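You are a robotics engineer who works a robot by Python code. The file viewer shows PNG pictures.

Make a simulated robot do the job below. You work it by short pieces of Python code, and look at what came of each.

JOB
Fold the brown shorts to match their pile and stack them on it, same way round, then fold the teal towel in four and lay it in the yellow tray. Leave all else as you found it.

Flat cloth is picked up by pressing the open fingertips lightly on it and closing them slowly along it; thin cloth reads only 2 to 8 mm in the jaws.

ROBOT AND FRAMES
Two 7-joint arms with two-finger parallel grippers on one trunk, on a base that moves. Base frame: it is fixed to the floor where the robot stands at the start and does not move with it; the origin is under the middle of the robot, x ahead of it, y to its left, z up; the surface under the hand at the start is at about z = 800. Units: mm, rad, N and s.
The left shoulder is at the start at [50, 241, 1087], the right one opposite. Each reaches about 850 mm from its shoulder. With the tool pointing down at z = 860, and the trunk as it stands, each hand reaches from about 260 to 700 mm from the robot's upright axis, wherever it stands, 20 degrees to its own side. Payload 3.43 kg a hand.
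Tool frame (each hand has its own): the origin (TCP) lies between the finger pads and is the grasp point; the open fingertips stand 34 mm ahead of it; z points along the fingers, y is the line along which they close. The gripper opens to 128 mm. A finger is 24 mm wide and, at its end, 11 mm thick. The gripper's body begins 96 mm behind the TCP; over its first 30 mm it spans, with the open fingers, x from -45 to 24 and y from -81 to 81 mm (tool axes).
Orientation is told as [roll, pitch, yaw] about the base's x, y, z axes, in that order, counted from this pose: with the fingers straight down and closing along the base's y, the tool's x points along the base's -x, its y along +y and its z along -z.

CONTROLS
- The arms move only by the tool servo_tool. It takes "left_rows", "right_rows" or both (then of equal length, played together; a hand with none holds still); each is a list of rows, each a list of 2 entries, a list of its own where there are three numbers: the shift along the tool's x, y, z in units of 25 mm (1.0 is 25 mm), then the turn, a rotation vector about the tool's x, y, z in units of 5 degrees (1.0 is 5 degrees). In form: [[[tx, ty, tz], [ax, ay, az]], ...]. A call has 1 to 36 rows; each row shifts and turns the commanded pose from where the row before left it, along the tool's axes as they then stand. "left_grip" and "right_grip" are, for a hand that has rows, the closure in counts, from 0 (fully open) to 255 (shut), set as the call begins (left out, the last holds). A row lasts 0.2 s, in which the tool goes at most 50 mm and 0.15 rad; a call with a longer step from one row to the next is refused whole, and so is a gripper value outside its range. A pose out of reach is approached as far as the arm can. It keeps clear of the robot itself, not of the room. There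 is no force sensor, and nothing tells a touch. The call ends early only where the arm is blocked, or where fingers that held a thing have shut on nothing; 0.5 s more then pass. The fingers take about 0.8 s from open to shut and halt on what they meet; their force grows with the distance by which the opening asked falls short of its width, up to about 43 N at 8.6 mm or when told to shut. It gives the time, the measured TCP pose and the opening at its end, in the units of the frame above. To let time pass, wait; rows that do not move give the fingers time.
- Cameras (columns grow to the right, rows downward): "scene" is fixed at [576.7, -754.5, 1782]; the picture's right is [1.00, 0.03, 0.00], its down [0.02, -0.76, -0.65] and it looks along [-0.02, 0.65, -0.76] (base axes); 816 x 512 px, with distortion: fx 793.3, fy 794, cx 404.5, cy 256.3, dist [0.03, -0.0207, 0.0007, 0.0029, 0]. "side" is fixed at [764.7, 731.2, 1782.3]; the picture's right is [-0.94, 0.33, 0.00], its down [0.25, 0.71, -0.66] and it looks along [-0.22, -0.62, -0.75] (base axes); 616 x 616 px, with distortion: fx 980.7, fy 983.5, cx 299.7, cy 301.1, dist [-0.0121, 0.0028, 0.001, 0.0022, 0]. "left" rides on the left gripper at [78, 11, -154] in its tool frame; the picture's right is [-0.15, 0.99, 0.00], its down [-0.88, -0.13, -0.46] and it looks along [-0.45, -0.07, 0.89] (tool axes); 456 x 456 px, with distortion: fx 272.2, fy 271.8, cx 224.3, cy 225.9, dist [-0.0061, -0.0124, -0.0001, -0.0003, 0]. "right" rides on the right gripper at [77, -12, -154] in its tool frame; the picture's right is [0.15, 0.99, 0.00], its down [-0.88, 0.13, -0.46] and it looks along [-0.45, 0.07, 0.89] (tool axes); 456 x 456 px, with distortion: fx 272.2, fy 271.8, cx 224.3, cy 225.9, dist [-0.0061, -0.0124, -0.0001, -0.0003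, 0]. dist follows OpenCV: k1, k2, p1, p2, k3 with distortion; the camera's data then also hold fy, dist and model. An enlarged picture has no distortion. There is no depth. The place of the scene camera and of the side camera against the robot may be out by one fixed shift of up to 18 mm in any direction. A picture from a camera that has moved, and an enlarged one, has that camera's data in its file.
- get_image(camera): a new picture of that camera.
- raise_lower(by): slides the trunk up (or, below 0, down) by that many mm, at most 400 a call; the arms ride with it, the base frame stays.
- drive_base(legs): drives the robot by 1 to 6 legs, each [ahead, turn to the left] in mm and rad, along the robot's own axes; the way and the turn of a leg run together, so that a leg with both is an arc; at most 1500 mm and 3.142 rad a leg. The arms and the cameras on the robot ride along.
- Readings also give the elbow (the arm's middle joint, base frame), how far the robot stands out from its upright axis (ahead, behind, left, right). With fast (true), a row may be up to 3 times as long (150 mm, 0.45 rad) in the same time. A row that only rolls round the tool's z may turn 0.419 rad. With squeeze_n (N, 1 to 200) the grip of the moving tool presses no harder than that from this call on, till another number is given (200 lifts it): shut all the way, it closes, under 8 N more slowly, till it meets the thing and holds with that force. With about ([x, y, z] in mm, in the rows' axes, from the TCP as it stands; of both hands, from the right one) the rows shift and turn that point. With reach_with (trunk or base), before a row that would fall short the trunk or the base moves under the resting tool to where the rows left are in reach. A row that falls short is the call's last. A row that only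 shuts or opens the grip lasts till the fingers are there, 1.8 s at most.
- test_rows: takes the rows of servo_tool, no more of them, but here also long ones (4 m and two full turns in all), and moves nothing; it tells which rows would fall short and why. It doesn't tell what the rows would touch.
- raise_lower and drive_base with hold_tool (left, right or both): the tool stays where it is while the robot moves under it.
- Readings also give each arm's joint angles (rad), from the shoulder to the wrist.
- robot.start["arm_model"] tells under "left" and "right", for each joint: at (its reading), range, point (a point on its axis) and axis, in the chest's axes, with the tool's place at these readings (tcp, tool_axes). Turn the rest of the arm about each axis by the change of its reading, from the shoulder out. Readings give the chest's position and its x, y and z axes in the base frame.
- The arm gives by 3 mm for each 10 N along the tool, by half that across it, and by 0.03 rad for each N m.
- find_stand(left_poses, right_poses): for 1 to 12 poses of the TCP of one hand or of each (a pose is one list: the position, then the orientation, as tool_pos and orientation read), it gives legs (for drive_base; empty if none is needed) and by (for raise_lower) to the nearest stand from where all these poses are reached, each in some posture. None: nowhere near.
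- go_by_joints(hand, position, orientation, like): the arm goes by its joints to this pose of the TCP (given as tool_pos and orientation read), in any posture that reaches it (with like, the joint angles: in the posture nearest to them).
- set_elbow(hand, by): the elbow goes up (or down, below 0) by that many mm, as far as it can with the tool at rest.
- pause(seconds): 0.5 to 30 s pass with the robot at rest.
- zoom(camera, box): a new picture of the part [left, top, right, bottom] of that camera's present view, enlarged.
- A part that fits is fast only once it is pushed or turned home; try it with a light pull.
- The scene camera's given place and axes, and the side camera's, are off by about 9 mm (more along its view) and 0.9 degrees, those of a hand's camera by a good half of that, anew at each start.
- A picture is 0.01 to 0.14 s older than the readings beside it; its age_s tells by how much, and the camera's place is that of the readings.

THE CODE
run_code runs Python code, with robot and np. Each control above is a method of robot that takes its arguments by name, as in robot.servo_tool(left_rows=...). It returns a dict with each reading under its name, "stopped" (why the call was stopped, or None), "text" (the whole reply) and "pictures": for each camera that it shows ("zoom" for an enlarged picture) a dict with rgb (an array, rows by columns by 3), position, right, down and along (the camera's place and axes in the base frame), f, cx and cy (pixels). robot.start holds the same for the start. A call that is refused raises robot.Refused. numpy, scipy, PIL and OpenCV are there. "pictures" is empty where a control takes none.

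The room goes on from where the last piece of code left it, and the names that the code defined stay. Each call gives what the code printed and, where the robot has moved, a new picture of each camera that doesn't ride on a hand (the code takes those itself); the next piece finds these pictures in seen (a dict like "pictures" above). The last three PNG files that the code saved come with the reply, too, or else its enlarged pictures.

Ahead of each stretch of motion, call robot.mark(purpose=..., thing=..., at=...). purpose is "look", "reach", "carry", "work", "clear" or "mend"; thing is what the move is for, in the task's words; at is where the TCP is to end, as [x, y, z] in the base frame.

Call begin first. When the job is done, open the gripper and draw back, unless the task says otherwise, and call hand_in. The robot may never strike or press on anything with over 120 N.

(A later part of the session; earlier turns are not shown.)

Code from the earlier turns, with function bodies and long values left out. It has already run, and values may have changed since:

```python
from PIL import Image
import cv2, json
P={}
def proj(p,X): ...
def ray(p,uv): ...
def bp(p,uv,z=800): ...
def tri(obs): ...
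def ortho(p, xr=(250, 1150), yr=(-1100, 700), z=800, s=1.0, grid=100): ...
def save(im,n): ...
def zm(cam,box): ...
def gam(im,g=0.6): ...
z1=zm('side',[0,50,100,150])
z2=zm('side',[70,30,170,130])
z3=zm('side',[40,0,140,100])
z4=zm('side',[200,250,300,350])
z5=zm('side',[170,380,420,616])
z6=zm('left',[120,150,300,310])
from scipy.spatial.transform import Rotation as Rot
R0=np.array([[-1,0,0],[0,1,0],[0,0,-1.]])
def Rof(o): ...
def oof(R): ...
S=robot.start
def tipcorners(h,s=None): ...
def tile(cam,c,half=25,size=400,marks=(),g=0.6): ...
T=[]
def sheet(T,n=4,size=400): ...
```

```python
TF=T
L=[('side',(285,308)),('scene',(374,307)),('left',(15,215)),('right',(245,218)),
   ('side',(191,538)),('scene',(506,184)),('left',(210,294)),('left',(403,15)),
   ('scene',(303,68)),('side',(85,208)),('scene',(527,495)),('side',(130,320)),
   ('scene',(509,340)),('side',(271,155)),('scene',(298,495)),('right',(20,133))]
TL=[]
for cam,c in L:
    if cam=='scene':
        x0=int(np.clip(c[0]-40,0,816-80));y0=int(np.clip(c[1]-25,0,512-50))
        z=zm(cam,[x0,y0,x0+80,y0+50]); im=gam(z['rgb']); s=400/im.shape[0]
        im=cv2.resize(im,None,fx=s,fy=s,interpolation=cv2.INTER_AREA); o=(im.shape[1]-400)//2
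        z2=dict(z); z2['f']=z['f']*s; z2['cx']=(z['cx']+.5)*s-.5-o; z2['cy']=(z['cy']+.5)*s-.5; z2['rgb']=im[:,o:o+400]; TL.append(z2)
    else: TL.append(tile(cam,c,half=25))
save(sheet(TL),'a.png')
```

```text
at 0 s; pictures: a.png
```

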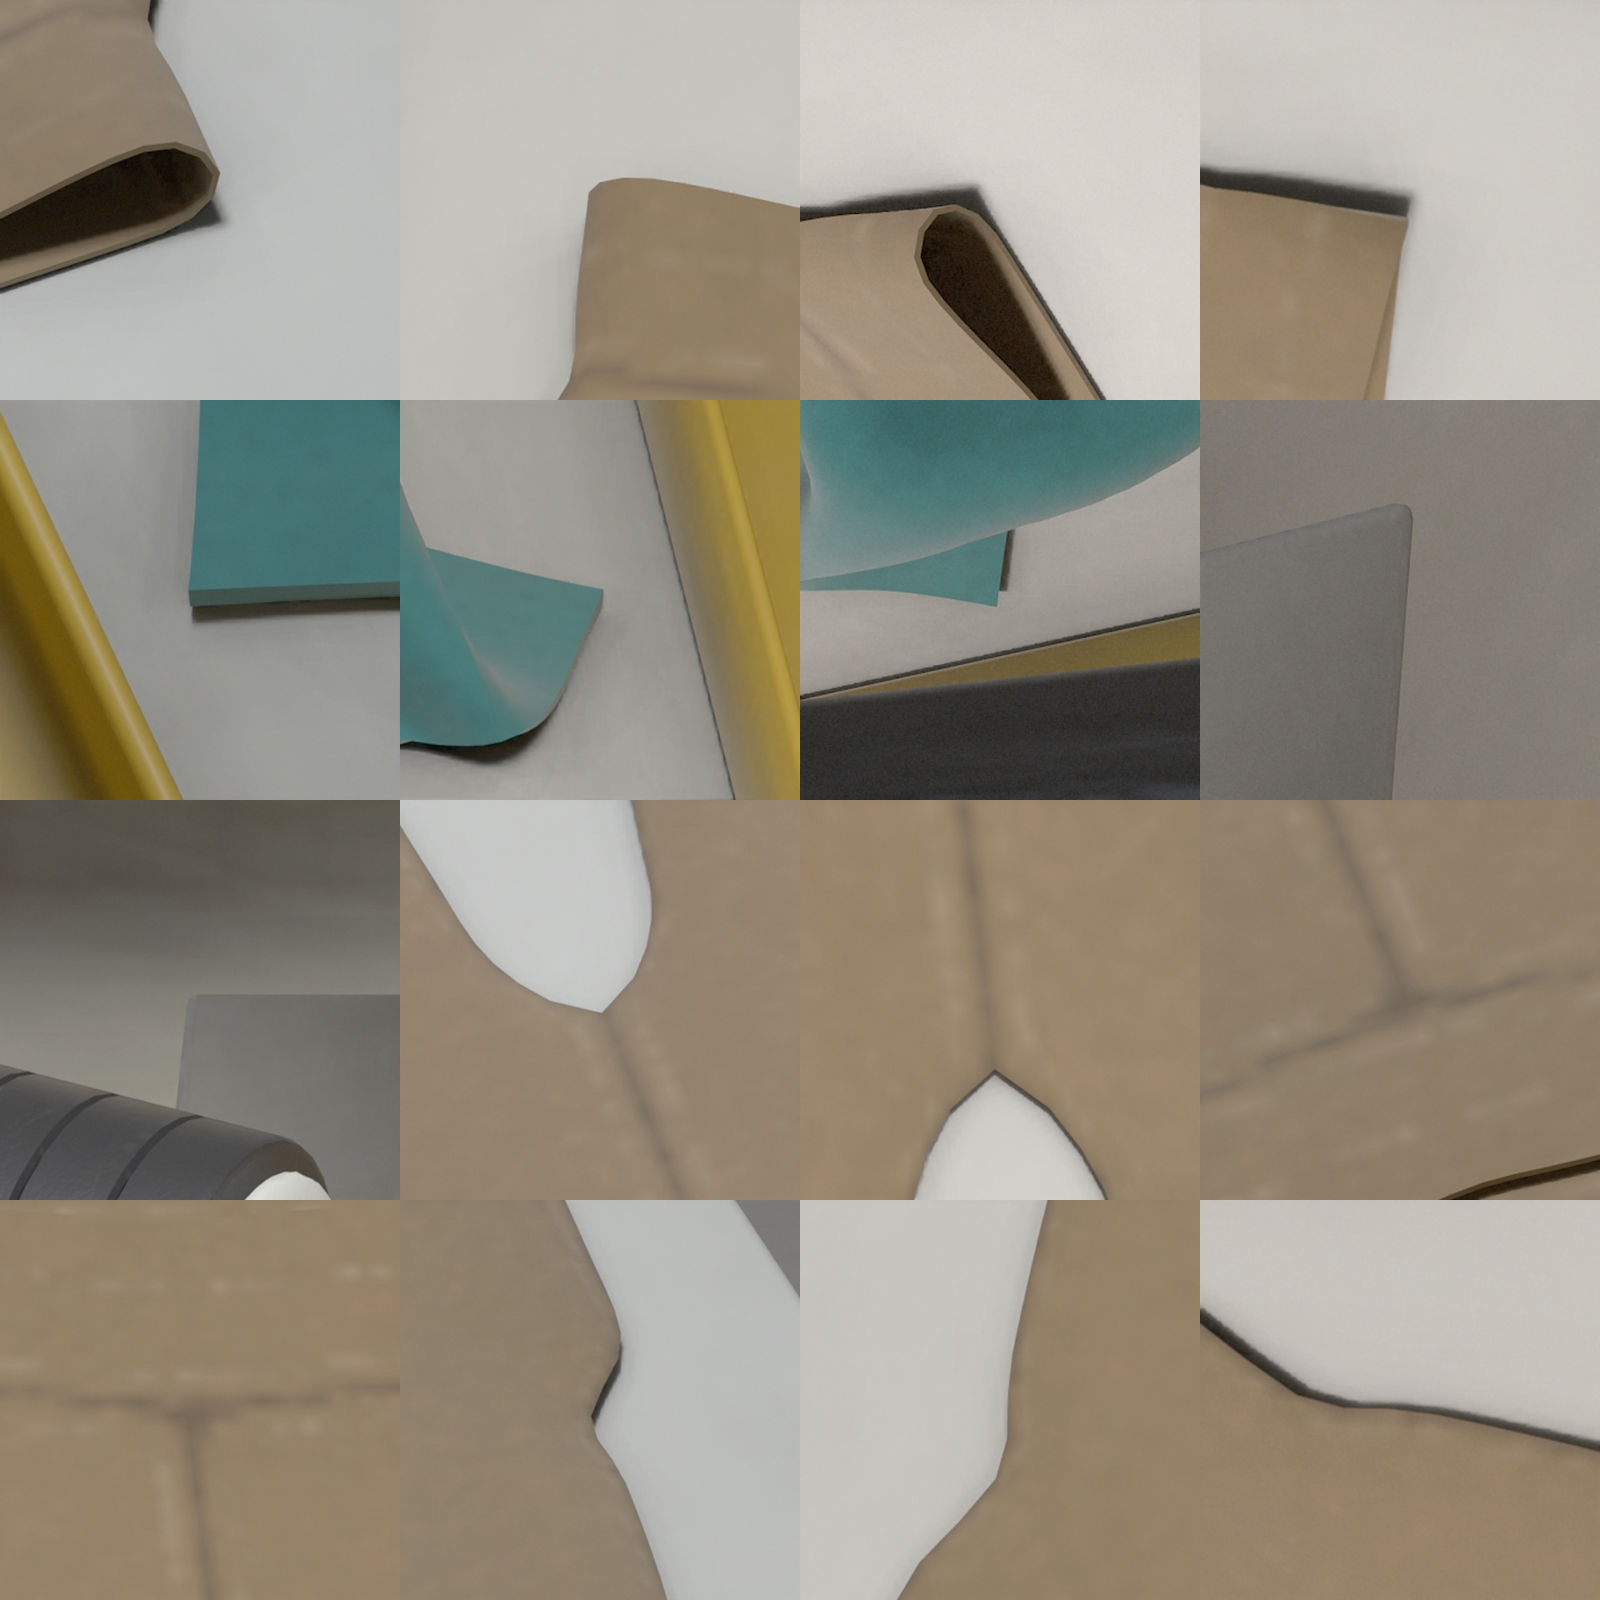

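```python
from scipy.optimize import least_squares
cams=['scene','side','left','right']
def corr(p,c):
    # c: shift in the camera's own axes (mm), rotation in its own axes (rad)
    M=np.stack([p['right'],p['down'],p['along']],1)
    U,_,Vt=np.linalg.svd(M);M=U@Vt
    q=dict(p); q['position']=p['position']+M@c[:3]
    M2=M@Rot.from_rotvec(c[3:]).as_matrix()
    q['right'],q['down'],q['along']=M2[:,0],M2[:,1],M2[:,2]
    return q
def tp(h,x,y,z=34,s=None):
    s=s or S
    return np.array(s[h+'_tool_pos'])+Rof(s[h+'_orientation'])@np.array([x,y,z])
w=11.5
KN=[('side',TF[1],(162,112),tp('left',-w,-64),3),('side',TF[1],(306,71),tp('left',w,-64),3),
('side',TF[3],(188,141),tp('right',-w,-64),3),('side',TF[3],(300,116),tp('right',w,-64),3),
('side',TF[0],(228,79),tp('left',0,71,33),8),('side',TF[2],(243,124),tp('right',0,71,33),8),
('scene',TF[4],(286,163),tp('right',0,-71,33),6),('scene',TF[5],(345,128),tp('left',0,-71,33),6),
('left',TF[6],(140,94),tp('left',w,64),4),('left',TF[6],(139,290),tp('left',-w,64),4),('left',TF[7],(197,86),tp('left',w,-64),4),('left',TF[7],(255,268),tp('left',-w,-64),4),
('right',TF[8],(196,46),tp('right',w,64),4),('right',TF[8],(139,224),tp('right',-w,64),4),('right',TF[9],(274,48),tp('right',w,-64),4),('right',TF[9],(274,246),tp('right',-w,-64),4)]
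LM={'W':([('side',TL[0],(220,174)),('scene',TL[1],(189,194)),('left',TL[2],(156,205)),('right',TL[3],(208,220))],None,4),
'Ws':([('side',TL[0],(226,222)),('left',TL[2],(179,186)),('right',TL[3],(213,192))],(0,.5),5),
'TA':([('side',TL[4],(189,190)),('scene',TL[5],(204,190)),('left',TL[6],(197,206))],(5,2),2),
'TC':([('left',TL[7],(213,101)),('scene',TL[8],(188,194))],(-1,1),3),
'CR':([('side',TL[9],(202,213)),('scene',TL[10],(195,275))],(4,3),3),
'TS':([('side',TL[11],(208,203)),('scene',TL[12],(193,212))],(4,2),4),
'N':([('side',TL[13],(192,220)),('scene',TL[14],(206,242)),('right',TL[15],(145,207))],(5,3),15)}
# table's near edge points
def edgepts(cam,a,b,n=12,wd=5):
    g=cv2.GaussianBlur(P[cam]['rgb'].astype(np.float32).mean(2),(0,0),.7);a=np.array(a,float);b=np.array(b,float)
    d=(b-a)/np.linalg.norm(b-a);nn=np.array([-d[1],d[0]]);out=[]
    for t in np.linspace(0,1,n):
        c=a+(b-a)*t; ss=np.arange(-wd,wd,.1); pts=(c+ss[:,None]*nn).astype(np.float32)
        from scipy.ndimage import map_coordinates
        v=map_coordinates(g,[pts[:,1],pts[:,0]],order=3); i=np.argmax(np.abs(np.gradient(v))); out.append(pts[i])
    return np.array(out)
ED=[('scene',edgepts('scene',(270,370),(256,505),5)),('side',edgepts('side',(206,3),(335,195),6)),('side',edgepts('side',(520,480),(600,600),4)),('left',edgepts('left',(20,107),(330,32),6)),('right',edgepts('right',(5,82),(150,92),4)),('right',edgepts('right',(370,113),(450,120),3))]
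for c,e in ED: print(c,np.round(bp(P[c],e)[:,:2]).tolist())
names=list(LM)
def unpack(v): return {c:v[6*i:6*i+6] for i,c in enumerate(cams)},v[24],v[25:27],v[27:].reshape(-1,3)
def res(v,verbose=False):
    C,zt,ln,X=unpack(v);r=[]
    for c in cams:
        sp,sr=(11,.011) if c in('scene','side') else (3,.007)
        r+=list(C[c][:3]/sp)+list(C[c][3:]/sr)
    for c,t,uv,Xk,sg in KN:
        e=(proj(corr(t,C[c]),Xk)-uv); r+=list(e/sg)
        if verbose: print(c,np.round(e,1))
    for n,x in zip(names,X):
        ob,h,sg=LM[n]
        for c,t,uv in ob:
            e=(proj(corr(t,C[c]),x)-uv); r+=list(e/sg)
            if verbose: print(n,c,np.round(e,1))
        if h: r.append((x[2]-zt-h[0])/h[1])
    for c,e in ED:
        B=bp(corr(P[c],C[c]),e,zt-1); ee=(B[:,0]-ln[0]-ln[1]*B[:,1]); r+=list(ee/2)
        if verbose: print('edge',c,np.round(ee,1))
    x=X[names.index('TC')]; r.append((x[0]-ln[0]-ln[1]*x[1])/1.5)
    r.append((zt-800)/10)
    return np.array(r)
v0=np.r_[np.zeros(24),800,360,-.06,np.concatenate([bp(LM[n][0][0][1],LM[n][0][0][2])[0] for n in names])]
sol=least_squares(res,v0,x_scale='jac',loss='soft_l1');res(sol.x,True)
C,ZT,LN,XL=unpack(sol.x)
np.set_printoptions(precision=3,suppress=True,linewidth=200)
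print(C,ZT,LN,dict(zip(names,XL)));cov=np.linalg.inv(sol.jac.T@sol.jac);print('sd zt',cov[24,24]**.5)
```

```text
scene [[364.0, -142.0], [367.0, -197.0], [369.0, -249.0], [371.0, -297.0], [373.0, -343.0]]
side [[405.0, -805.0], [396.0, -674.0], [388.0, -554.0], [380.0, -445.0], [373.0, -344.0], [367.0, -251.0]]
side [[332.0, 264.0], [329.0, 319.0], [326.0, 371.0], [322.0, 421.0]]
left [[361.0, 30.0], [354.0, 121.0], [348.0, 206.0], [342.0, 288.0], [336.0, 366.0], [331.0, 441.0]]
right [[381.0, -335.0], [377.0, -282.0], [374.0, -230.0], [370.0, -177.0]]
right [[353.0, 69.0], [350.0, 117.0], [347.0, 166.0]]
side [2.7 1.5]
side [0.6 1.3]
side [-0.7  0.2]
side [-0.9 -0.8]
side [ -9.1 -31.2]
side [-12.  -20.2]
scene [ -1.  -10.1]
scene [ -3.2 -18.1]
left [-2.1 -0.1]
left [0.2 0.3]
left [1.4 1. ]
left [ 1.2 -0.9]
right [-0.9 -0.3]
right [-0.8  0.6]
right [0.7 1.2]
right [-1.1 -1.9]
W side [0. 3.]
W scene [0.2 3.3]
W left [-12.5   0.3]
W right [4.4 1.1]
Ws side [-1.2 -1.2]
Ws left [ 1.  -3.8]
Ws right [-0.   1.2]
TA side [-0.  -0.3]
TA scene [-0.3  0.4]
TA left [0.9 0.3]
TC left [-0.2 -0.4]
TC scene [ 0.4 -0.2]
CR side [ 0.4 -0.2]
CR scene [ 0.4 -0.1]
TS side [-1.3  0.8]
TS scene [-1.7  0.5]
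N side [ 5.7 18. ]
N scene [ 3.3 -1.9]
N right [-11.2   0.9]
edge scene [-0.3 -0.6 -0.9 -0.8 -0.9]
edge side [0.4 0.4 0.5 0.3 0.  0.4]
edge side [0.1 0.3 0.5 0.3]
edge left [ 0.2 -0.5 -0.4 -0.2 -0.3 -0.4]
edge right [0.1 0.1 0.2 0.3]
edge right [-0.2  0.4  0.5]
{'scene': array([10.602, -4.53 , 27.104, -0.014, -0.008, -0.025]), 'side': array([  2.701,  23.774, -10.329,   0.004,  -0.006,  -0.001]), 'left': array([ 3.558,  1.361,  0.451, -0.003, -0.007, -0.003]), 'right': array([-2.105,  5.569, -1.758, -0.007,  0.002, -0.   ])} 799.2455054292794 [364.731  -0.07 ] {'W': array([512.754, -45.122, 809.491]), 'Ws': array([512.342, -44.306, 799.263]), 'TA': array([719.102, 230.865, 803.975]), 'TC': array([327.904, 530.593, 798.211]), 'CR': array([ 727.547, -320.577,  802.175]), 'TS': array([711.57 , -91.697, 804.605]), 'N': array([ 442.268, -332.436,  804.389])}
sd zt 1.5216392447470561
at 0 s; pictures: none, as the robot has not moved
```

```python
KN[4]=('side',TF[0],(228,79),tp('left',0,75,34),8);KN[5]=('side',TF[2],(243,124),tp('right',0,75,34),8)
KN[6]=('scene',TF[4],(286,163),tp('right',0,-75,34),5);KN[7]=('scene',TF[5],(345,128),tp('left',0,-75,34),5)
sol=least_squares(res,sol.x,x_scale='jac',loss='soft_l1');res(sol.x,True)
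C,ZT,LN,XL=unpack(sol.x);print(C,ZT,LN,dict(zip(names,XL)))
def pic(cam): return corr(robot.get_image(camera=cam)['pictures'][cam],C[cam])
def zc(cam,box): return corr(zm(cam,box),C[cam])
Q={c:corr(P[c],C[c]) for c in cams}
a=ortho(Q['scene'],z=803);b=ortho(Q['side'],z=803)
ma=a.astype(int).sum(2)>0
save(np.where((b.min(2,keepdims=True)>70)|(a.max(2,keepdims=True)<70),np.maximum(a//2+b//2,b*(a.max(2,keepdims=True)<70)),np.where(b.max(2,keepdims=True)<10,a,a//2+b//2)).astype(np.uint8),'a.png')
z1=zc('scene',[0,200,320,512]);z2=zc('side',[396,330,616,616])
save(gam(z1['rgb']),'b.png');save(gam(z2['rgb']),'c.png')
```

```text
side [1.9 0.9]
side [-0.6  0.7]
side [-0.4 -0. ]
side [-0.8 -1. ]
side [ 1.  -5.6]
side [-4.2 -1.9]
scene [-1.  -1.4]
scene [-2.7 -7.3]
left [-2.3 -0.2]
left [-0.   0.1]
left [1.6 1.3]
left [ 1.4 -0.6]
right [-0.6 -0.1]
right [-0.3  1. ]
right [0.9 1.1]
right [-1. -2.]
W side [-0.6  3.5]
W scene [0.5 1.1]
W left [-12.5  -0.3]
W right [2.2 0.4]
Ws side [-1.  -0.9]
Ws left [ 1.1 -4.1]
Ws right [-0.3  1.3]
TA side [ 0.1 -0.3]
TA scene [-0.3  0.6]
TA left [1.  0.6]
TC left [-0.2 -0.4]
TC scene [ 0.5 -0.2]
CR side [ 0.4 -0.3]
CR scene [ 0.4 -0.1]
TS side [-1.3  0.7]
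TS scene [-1.6  0.4]
N side [ 3.7 15.4]
N scene [ 3.1 -3.2]
N right [-11.8   0. ]
edge scene [-0.2 -0.5 -0.8 -0.7 -0.9]
edge side [0.4 0.5 0.5 0.3 0.  0.4]
edge side [-0.   0.1  0.3  0.1]
edge left [ 0.3 -0.4 -0.3 -0.1 -0.2 -0.4]
edge right [-0.1 -0.1  0.   0.1]
edge right [-0.2  0.5  0.6]
{'scene': array([ 8.473, -0.593, 24.351, -0.012, -0.006, -0.026]), 'side': array([  2.431,  21.903, -13.147,   0.002,  -0.006,  -0.001]), 'left': array([ 3.299,  1.417,  0.362, -0.002, -0.006, -0.003]), 'right': array([-1.574,  6.088, -1.693, -0.005,  0.   , -0.001])} 798.1406286918304 [364.507  -0.07 ] {'W': array([512.91 , -45.734, 808.125]), 'Ws': array([512.452, -44.649, 798.173]), 'TA': array([719.915, 230.928, 803.027]), 'TC': array([327.65 , 531.678, 797.096]), 'CR': array([ 728.155, -322.313,  800.507]), 'TS': array([712.225, -92.722, 803.227]), 'N': array([ 442.211, -334.295,  802.985])}
at 0 s; pictures: a.png, b.png, c.png
```

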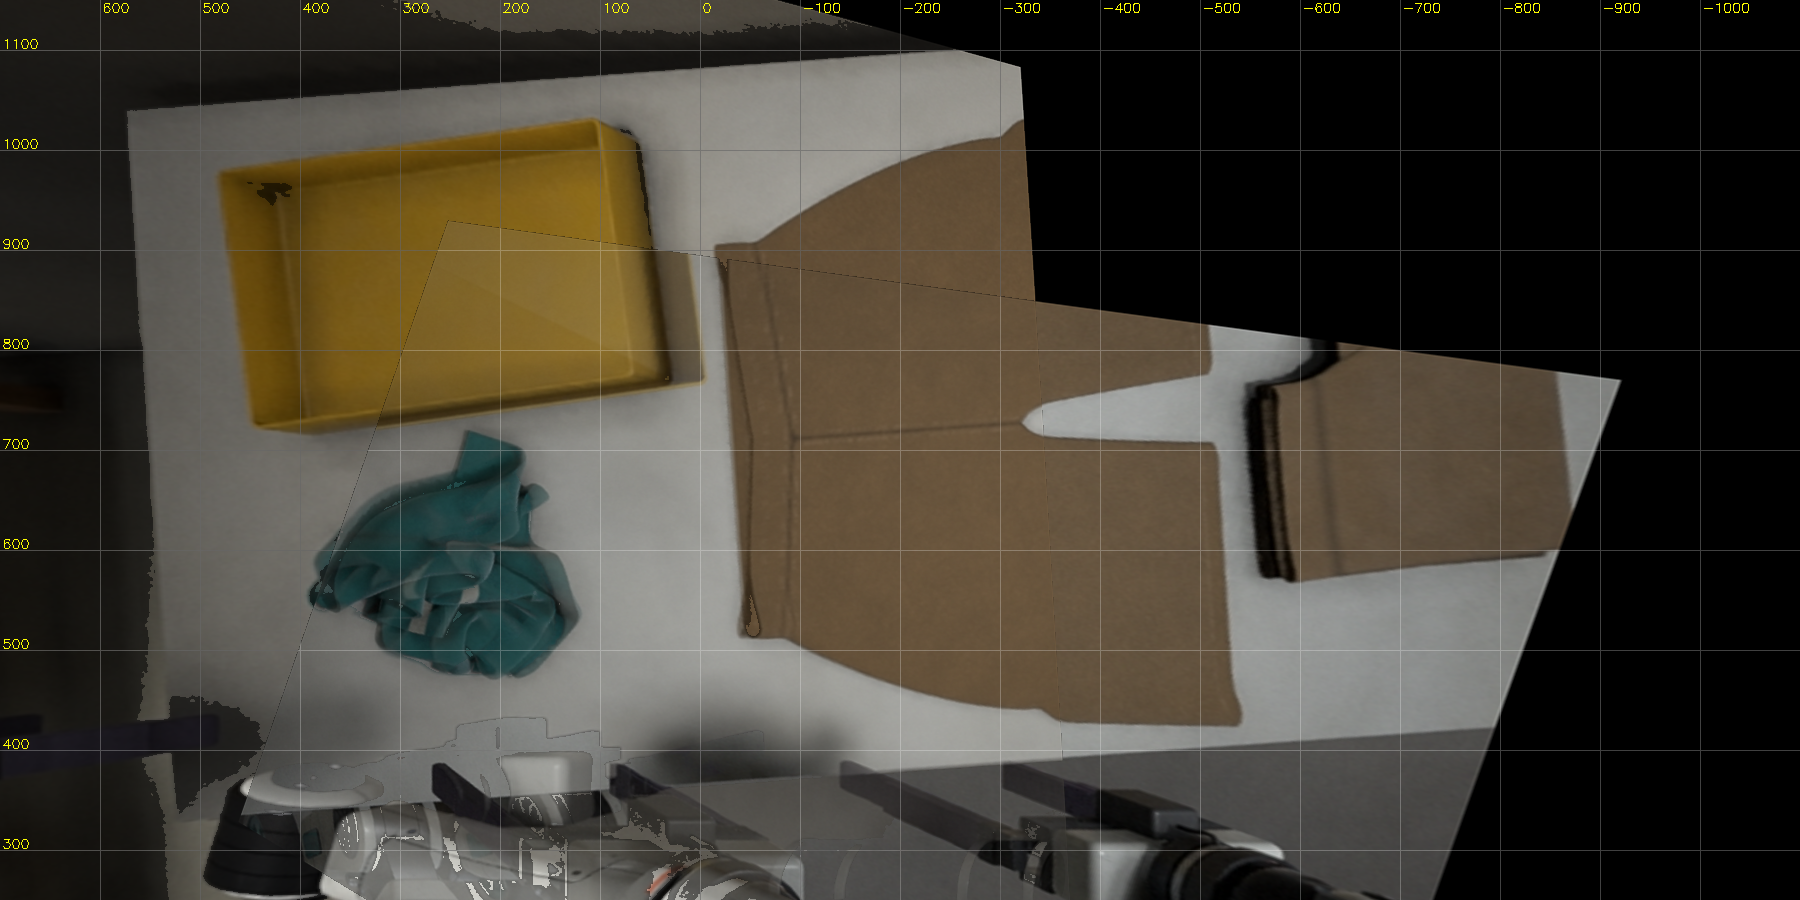

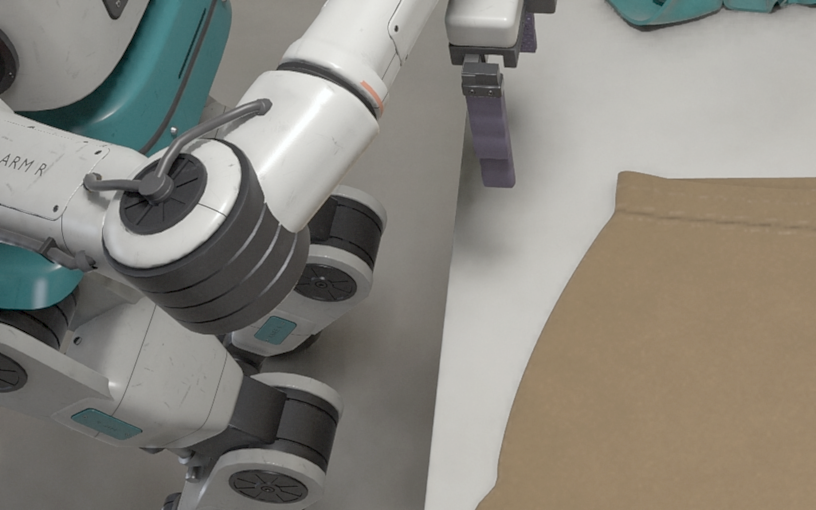

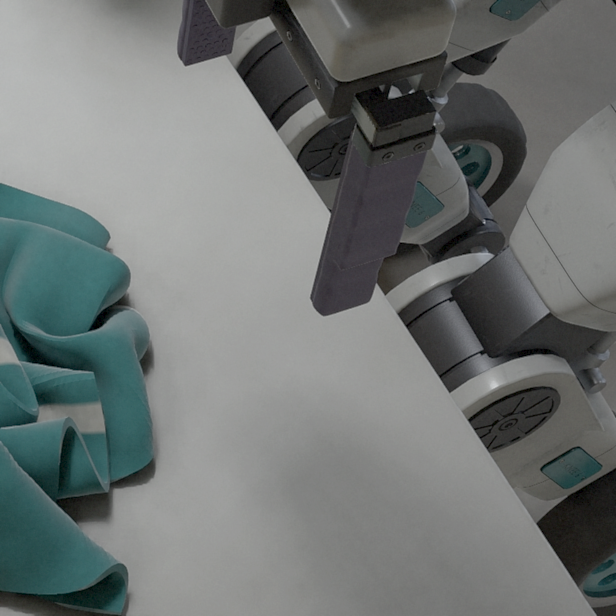

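```python
def mir(p):
    q=dict(p);m=np.array([1,-1,1.])
    for k in('position','right','down','along'): q[k]=p[k]*m
    return q
print('outer cap',tri([(mir(z1),(268,486)),(z2,(507,422))]))
print('inner cap',tri([(z1,(322,283)),(mir(z2),(338,150))]))
k=tri([(mir(z1),(268,486)),(z2,(507,422))])[0]
print('knee front',bp(z1,[(325,490),(343,415),(387,225)],k[2]))
# silhouette of the chest in the scene camera, for some guesses of y
for uv in [(137,208),(118,150),(120,110),(113,85)]:
    d=ray(Q['scene'],uv)[0];o=Q['scene']['position']
    print(uv,[np.round(o+d*(y-o[1])/d[1]).tolist() for y in(-50,0,50,100)])
for uv in [(540,75),(545,150),(560,130),(553,10)]:
    d=ray(Q['side'],uv)[0];o=Q['side']['position']
    print(uv,[np.round(o+d*(y-o[1])/d[1]).tolist() for y in(-100,-50,0,50)])
save(gam(zc('side',[416,0,616,200])['rgb']),'a.png');save(gam(zc('scene',[0,0,400,250])['rgb']),'b.png')
print(robot.find_stand(right_poses=[[1000,-480,835,0,0,-1.57]],left_poses=[[900,-50,835,0,0,1.57]]))
```

```text
outer cap (array([125.964, 177.216, 369.488]), [0.4934670877741715, 0.49346708777398196])
inner cap (array([112.762, 111.31 , 323.801]), [0.10206578885990199, 0.1020657888598807])
knee front [[ 189.828 -177.654  369.488]
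 [ 190.746  -88.019  369.488]
 [ 191.397  174.326  369.488]]
(137, 208) [[210.0, -50.0, 1006.0], [183.0, 0.0, 951.0], [155.0, 50.0, 895.0], [128.0, 100.0, 840.0]]
(118, 150) [[212.0, -50.0, 1107.0], [185.0, 0.0, 1060.0], [158.0, 50.0, 1012.0], [131.0, 100.0, 964.0]]
(120, 110) [[231.0, -50.0, 1170.0], [206.0, 0.0, 1127.0], [180.0, 50.0, 1083.0], [154.0, 100.0, 1040.0]]
(113, 85) [[233.0, -50.0, 1205.0], [208.0, 0.0, 1165.0], [182.0, 50.0, 1124.0], [157.0, 100.0, 1083.0]]
(540, 75) [[161.0, -100.0, 1048.0], [197.0, -50.0, 1091.0], [233.0, 0.0, 1133.0], [268.0, 50.0, 1176.0]]
(545, 150) [[128.0, -100.0, 919.0], [165.0, -50.0, 969.0], [203.0, 0.0, 1019.0], [241.0, 50.0, 1069.0]]
(560, 130) [[112.0, -100.0, 948.0], [150.0, -50.0, 997.0], [189.0, 0.0, 1045.0], [227.0, 50.0, 1094.0]]
(553, 10) [[163.0, -100.0, 1139.0], [198.0, -50.0, 1177.0], [234.0, 0.0, 1214.0], [269.0, 50.0, 1251.0]]
{'stopped': None, 'text': 'legs: None\nby: None', 'legs': None, 'by': None, 'pictures': {}}
at 0 s; pictures: scene, side, a.png, b.png
```

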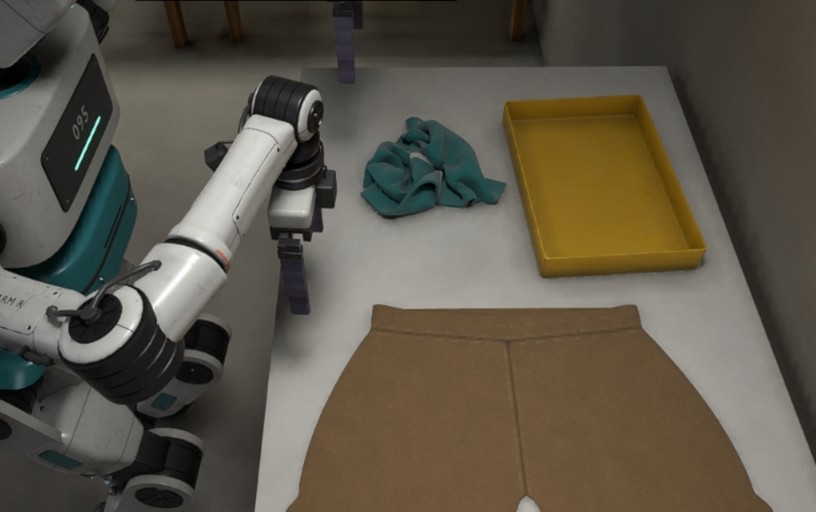

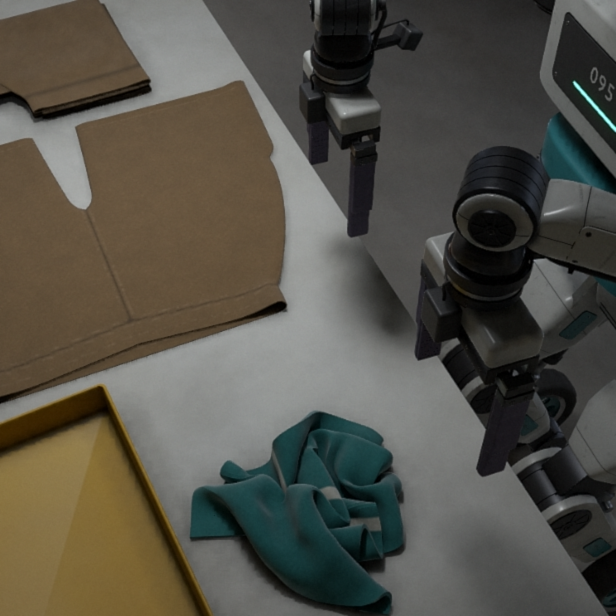

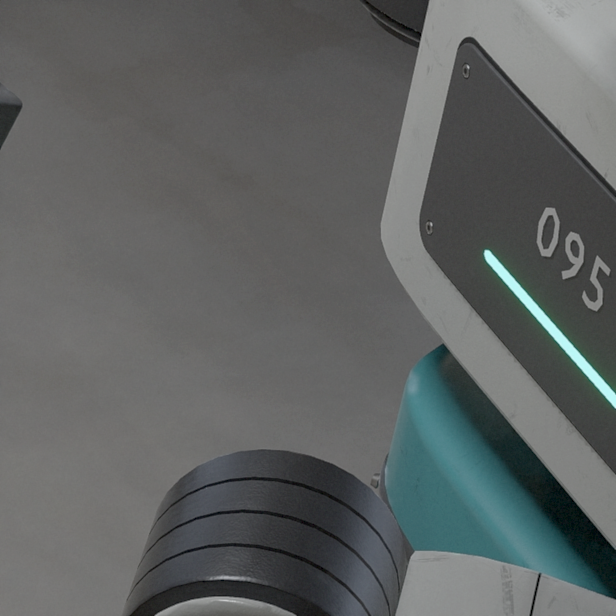

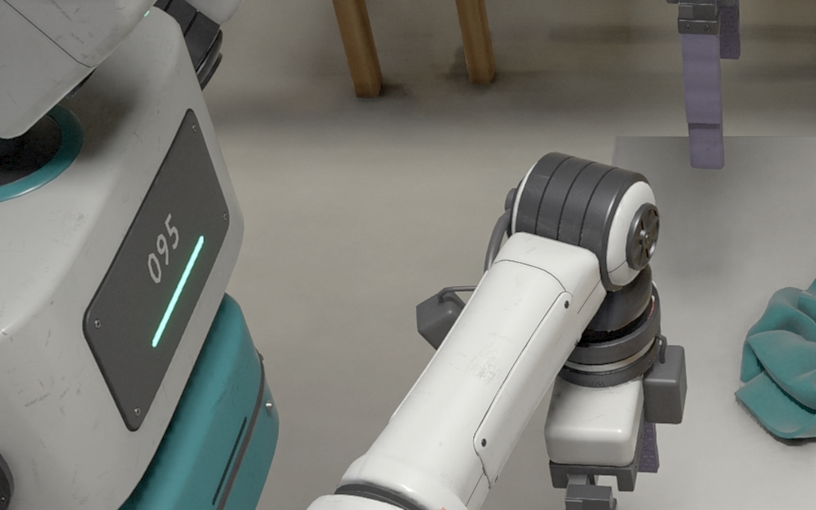

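```python
from scipy.spatial.transform import Slerp
from scipy.interpolate import CubicSpline, PchipInterpolator
TH=np.arctan(-LN[1]); RT=Rot.from_euler('z',TH).as_matrix()
def W(u,v,z): return RT@np.array([u,v,z],float)      # table axes -> base
def U(p): return np.asarray(p,float)@RT               # base -> table axes
def Rt(yaw=0,fwd=0,side=0):
    # tool down, yaw (deg) about z; then fingers tipped to +u by fwd, to +v by side (deg), table axes
    return RT@Rot.from_euler('x',np.radians(side)).as_matrix()@Rot.from_euler('y',-np.radians(fwd)).as_matrix()@Rot.from_euler('z',np.radians(yaw)).as_matrix()@R0
ST=dict(S)
def pose(h,s=None):
    s=s or ST
    return np.array(s[h+'_tool_pos'],float),Rof(s[h+'_orientation'])
CMD={h:pose(h) for h in('left','right')}
def torows(start,poses):
    p,R=start;rows=[]
    for q,Rq in poses:
        rows.append([(R.T@(q-p)/25).tolist(),(Rot.from_matrix(R.T@Rq).as_rotvec()/np.radians(5)).tolist()]);p,R=q,Rq
    return rows
def curve(start,wps,N=400):
    ps=np.array([start[0]]+[w[0] for w in wps]);Rs=[start[1]]+[w[1] for w in wps]
    t=np.arange(len(ps));tt=np.linspace(0,len(ps)-1,N*(len(ps)-1)+1)
    return ps,Rs
def plan(paths,v=40,w=0.13,starts=None,ease=True,vend=None):
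    # paths: hand -> waypoints (pos,R), same count; smooth through them, played together
    starts=starts or CMD
    hs=list(paths);n=len(paths[hs[0]])
    PS={h:np.array([starts[h][0]]+[q[0] for q in paths[h]]) for h in hs}
    RS={h:Rot.from_matrix(np.array([starts[h][1]]+[q[1] for q in paths[h]])) for h in hs}
    seg=np.array([max(max(np.linalg.norm(PS[h][i+1]-PS[h][i])/v,(RS[h][i].inv()*RS[h][i+1]).magnitude()/w) for h in hs) for i in range(n)])+1e-3
    t=np.r_[0,np.cumsum(seg)];tt=np.linspace(0,t[-1],2000)
    FP={h:(PchipInterpolator(t,U(PS[h])) if n>1 else (lambda x,h=h: U(PS[h][0]+(PS[h][1]-PS[h][0])*(np.asarray(x)[:,None]/t[-1])))) for h in hs}
    FR={h:Slerp(t,RS[h]) for h in hs}
    c=np.zeros(len(tt)-1)
    for h in hs:
        r=FR[h](tt);c=np.maximum(c,np.maximum(np.linalg.norm(np.diff(FP[h](tt),axis=0),axis=1)/v,(r[:-1].inv()*r[1:]).magnitude()/w))
    s=np.r_[0,np.cumsum(c+1e-9)];tot=s[-1]
    m=int(np.ceil(tot+(1.6 if ease else 0)));m=max(m,1)
    sp=np.ones(m)
    if ease and m>=4: sp[0]=.45;sp[-1]=.3;sp[-2]=.7
    ss=np.cumsum(sp)/sp.sum()*tot;ts=np.clip(np.interp(ss,s,tt),0,t[-1])
    return {h:list(zip(FP[h](ts)@RT.T,FR[h](ts).as_matrix())) for h in hs}
def show(r):
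    for h in('left','right'):
        p,R=pose(h,r);e=U(p-CMD[h][0]);ea=np.degrees(Rot.from_matrix(R@CMD[h][1].T).magnitude())
        print(h,'uvz',np.round(U(p),1),'err',np.round(e,1),'%.1fdeg'%ea,'w',r[h+'_gripper_width'],'q',np.round(r[h+'_joint angles'],2),'elb',np.round(U(r[h+'_elbow'])))
    b=r['robot x, y, heading'];print('t',r['time_s'],'base uv',np.round(U([b[0],b[1],0])[:2],1),'head',round(np.degrees(b[2]-TH),1),'chest z',r['chest position'][2],'stopped',r['stopped'])
def cnt(wd): return int(round(np.clip(255*(1-wd/128),0,255)))
def play(pl,grip=None,quiet=False,**kw):
    global ST
    hs=list(pl);n=len(pl[hs[0]]);k=int(np.ceil(n/36));sz=int(np.ceil(n/k))
    for i in range(0,n,sz):
        a=dict(kw)
        for h in hs:
            a[h+'_rows']=torows(CMD[h],pl[h][i:i+sz])
            if grip and h in grip and i==0: a[h+'_grip']=grip[h]
        r=robot.servo_tool(**a);ST=r
        for h in hs: CMD[h]=pl[h][i:i+sz][-1]
        if r['stopped']:
            print(r['text']);show(r);sync();return r
    if not quiet: show(r)
    return r
def sync():
    for h in('left','right'): CMD[h]=pose(h)
def test(pl,starts=None):
    starts=starts or CMD
    n=len(next(iter(pl.values())));idx=np.unique(np.linspace(0,n-1,min(n,36)).round().astype(int))
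    r=robot.test_rows(**{h+'_rows':torows(starts[h],[pl[h][i] for i in idx]) for h in pl});print(n,'rows:',r['text']);return r
def drive(legs,**kw):
    global ST
    r=robot.drive_base(legs=[[float(a),float(b)] for a,b in legs],**kw);ST=r;sync();show(r);return r
def rel(ps,ur,vr,hd):
    # pose as it would be for the base at (ur,vr,hd), moved to the base as it stands
    b=ST['robot x, y, heading'];Rz=Rot.from_euler('z',b[2]-TH-np.radians(hd)).as_matrix()
    return (Rz@(ps[0]-W(ur,vr,0))+np.array([b[0],b[1],0]),Rz@ps[1])
def orthoT(p,ur=(330,1130),vr=(-1000,560),z=801,s=1.0,grid=100):
    q=dict(p)
    for k in('position','right','down','along'): q[k]=U(p[k])
    return ortho(q,ur,vr,z,s,grid)
zg=832
A=(0,-310,0);B=(150,-310,0)
Lp=[rel((W(520,-103,900),Rt(90)),*A),rel((W(520,-103,zg),Rt(90)),*A),rel((W(395,-103,zg+90),Rt(90,-10)),*A),rel((W(480,-103,zg+155),Rt(90,-20)),*A),rel((W(630,-103,zg+110),Rt(90,-20)),*B),rel((W(690,-103,zg+8),Rt(90,-15)),*B)]
Rp=[rel((W(398,-543,900),Rt(-90)),*A),rel((W(398,-543,zg),Rt(-90)),*A),rel((W(290,-543,zg+160),Rt(-90,-10)),*A),rel((W(450,-543,zg+270),Rt(-90,-20)),*A),rel((W(710,-543,zg+190),Rt(-90,0)),*B),rel((W(805,-543,zg+8),Rt(-90,5)),*B)]
r=test(plan({'left':Lp,'right':Rp}))
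```

```text
35 rows: every row is in reach
at 0 s; pictures: scene, side
```

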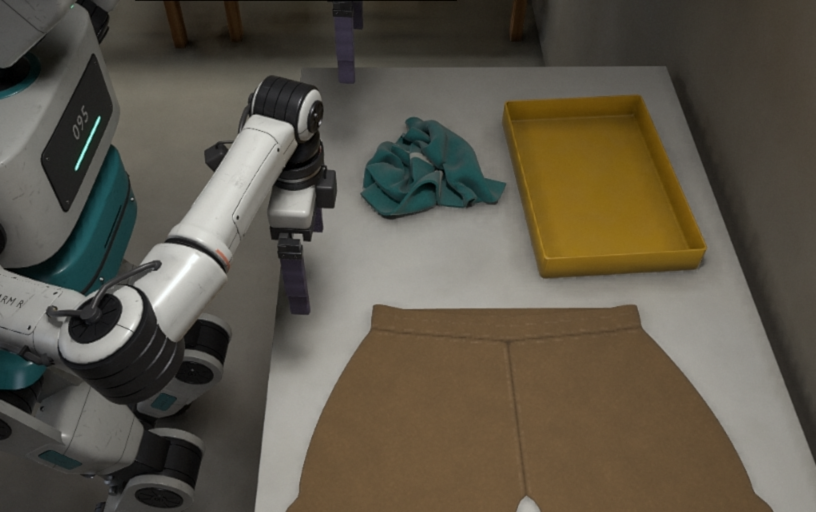

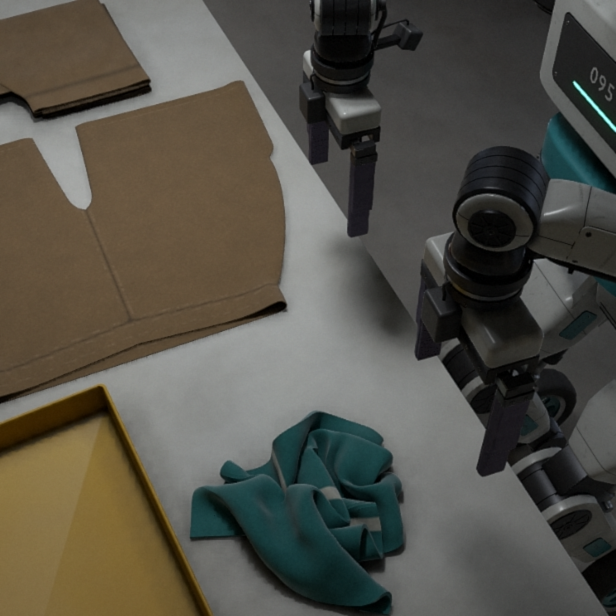

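```python
robot.mark(purpose='reach',thing='brown shorts',at=W(398,-543,832).tolist())
drive([[0,TH-np.pi/2],[310,0]])
pl_,pr_=pic('left'),pic('right')
save(cv2.resize(gam(np.hstack([pl_['rgb'],pr_['rgb']])),None,fx=2,fy=2,interpolation=cv2.INTER_CUBIC),'a.png')
PL1=pl_;ZP1=zc('left',[228,120,456,348]);save(gam(ZP1['rgb'],.8),'b.png')
```

```text
left uvz [ 287.7 -767.5 1043. ] err [0. 0. 0.] 0.0deg w 128.0 q [ 2.35  0.86 -2.05  1.61 -1.08  1.7  -2.48] elb [ 459. -523. 1232.]
right uvz [ -94.9 -738.9  976.2] err [0. 0. 0.] 0.0deg w 128.0 q [ 1.86  0.47 -1.54  1.71 -1.29  1.69 -1.88] elb [-371. -627. 1170.]
t 6.0 base uv [  -0.3 -305.1] head -90.5 chest z 1086.9 stopped None
at 6 s; pictures: scene, side, a.png, b.png
```

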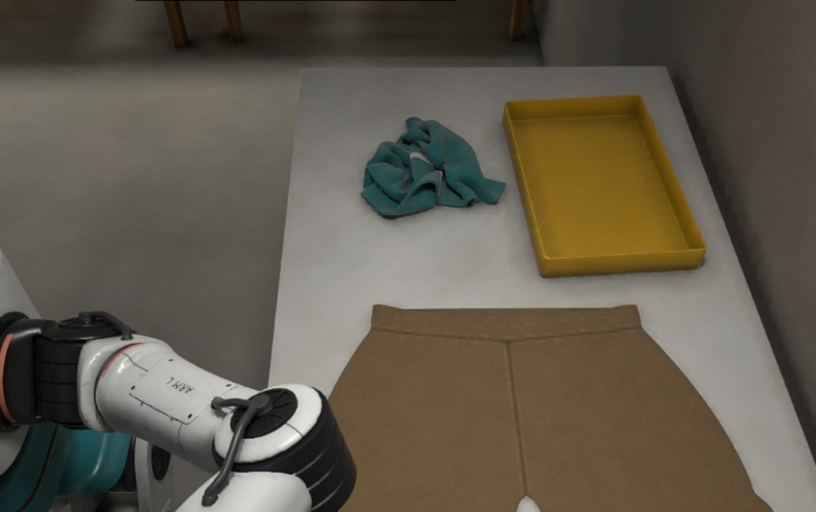

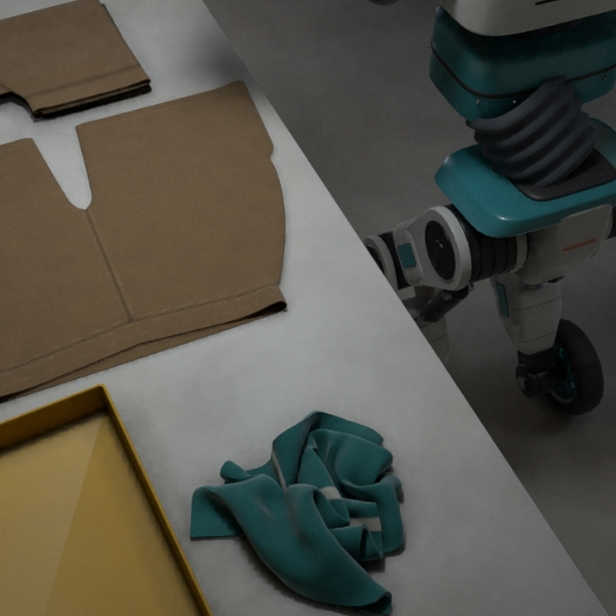

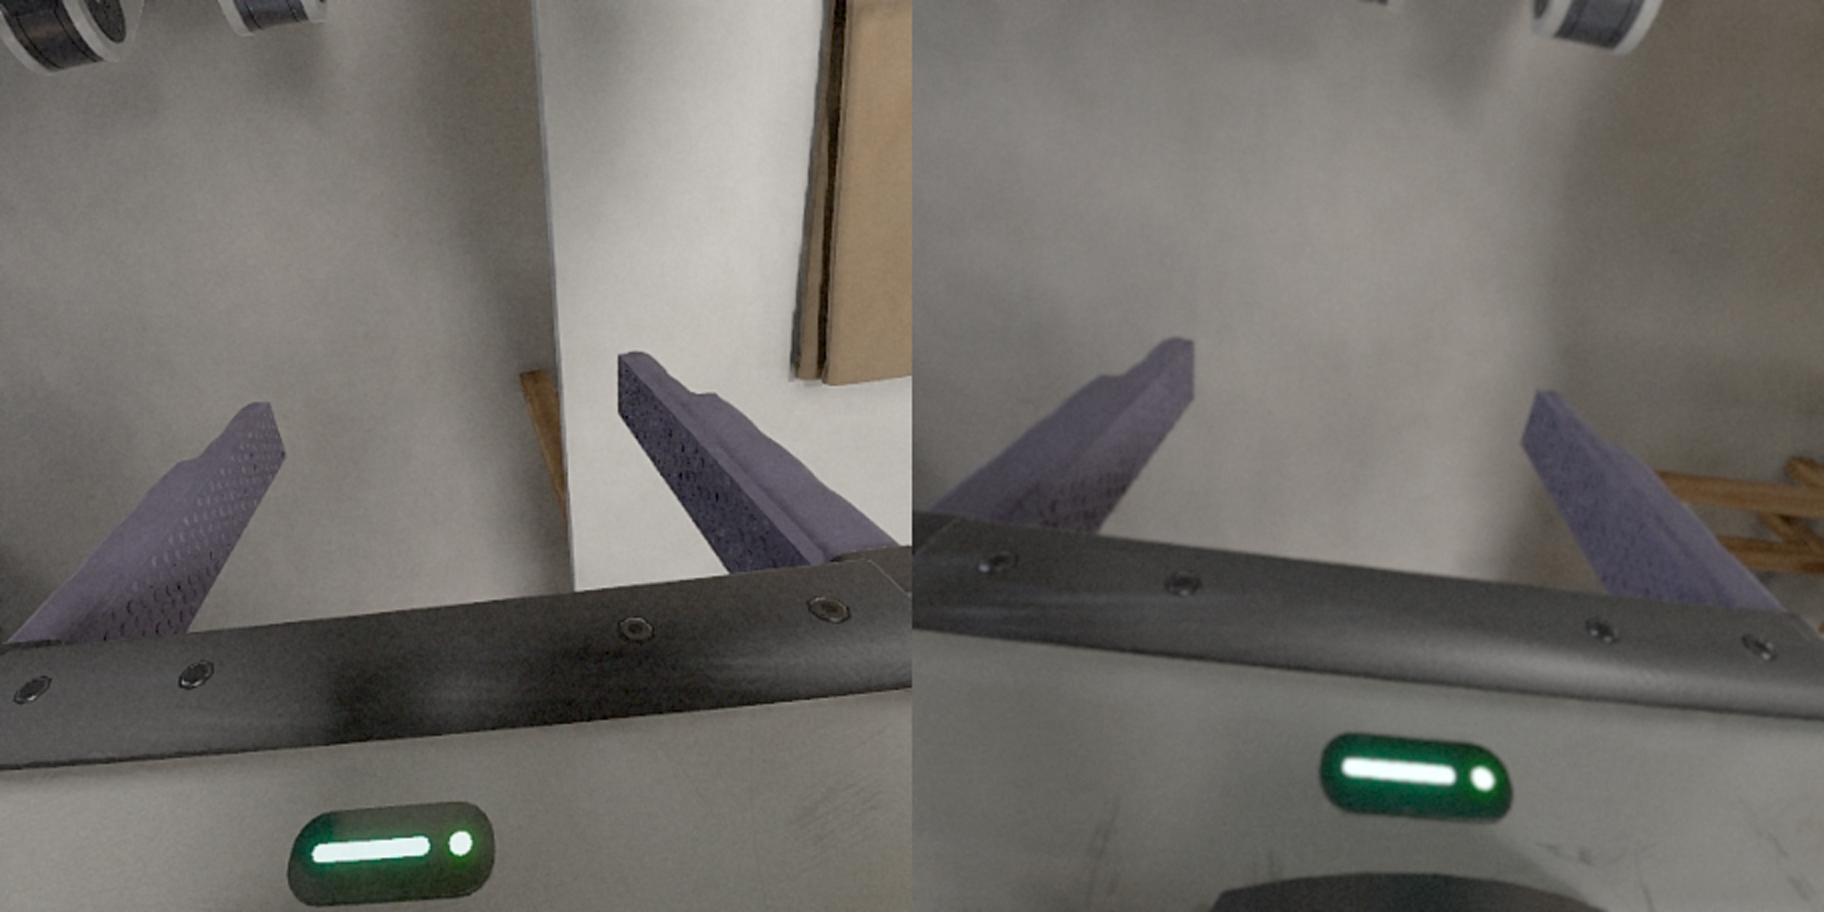

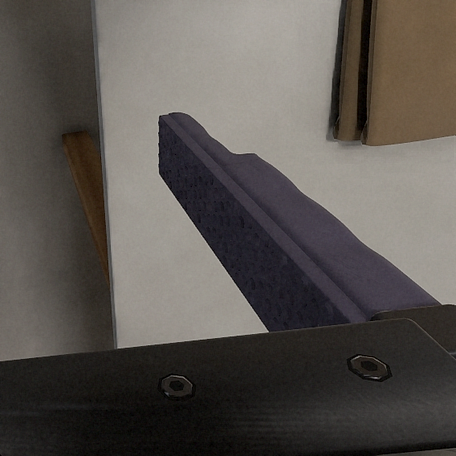

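```python
ZP2=zc('left',[356,110,456,210]);ZP3=zc('left',[356,0,456,100]);ZP4=zc('side',[60,0,160,100])
save(gam(np.hstack([cv2.resize(ZP2['rgb'],(912,912),interpolation=cv2.INTER_CUBIC),cv2.resize(ZP3['rgb'],(912,912),interpolation=cv2.INTER_CUBIC)])),'a.png')
print('edge',U(bp(PL1,[(268,10),(286,280)],797)))
print('leg',U(bp(PL1,[(262,187)],0)))
ZS0=zc('side',[0,0,170,170])
robot.mark(purpose='reach',thing='brown shorts',at=W(398,-543,832).tolist())
b=ST['robot x, y, heading']
drive([[0,TH-b[2]]])
pl_,pr_=pic('left'),pic('right')
save(np.vstack([orthoT(pl_,ur=(300,800),vr=(-900,400)),orthoT(pr_,ur=(300,800),vr=(-900,400))]),'b.png')
save(orthoT(pic('side'),ur=(300,900),vr=(-900,400)),'c.png')
```

```text
edge [[  361.61   -619.826   797.   ]
 [  361.388 -1023.328   797.   ]]
leg [[  398.331 -1127.568     0.   ]]
left uvz [ 449.2   -5.7 1043.1] err [0. 0. 0.] 0.0deg w 128.0 q [ 2.35  0.86 -2.05  1.61 -1.08  1.7  -2.48] elb [ 202.  159. 1232.]
right uvz [ 429.6 -389.3  976.4] err [0. 0. 0.] 0.0deg w 128.0 q [ 1.86  0.47 -1.54  1.71 -1.29  1.69 -1.88] elb [ 324. -668. 1170.]
t 10.3 base uv [  -0.2 -308.5] head 0.7 chest z 1086.9 stopped None
at 10 s; pictures: scene, side, a.png, b.png, c.png
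```

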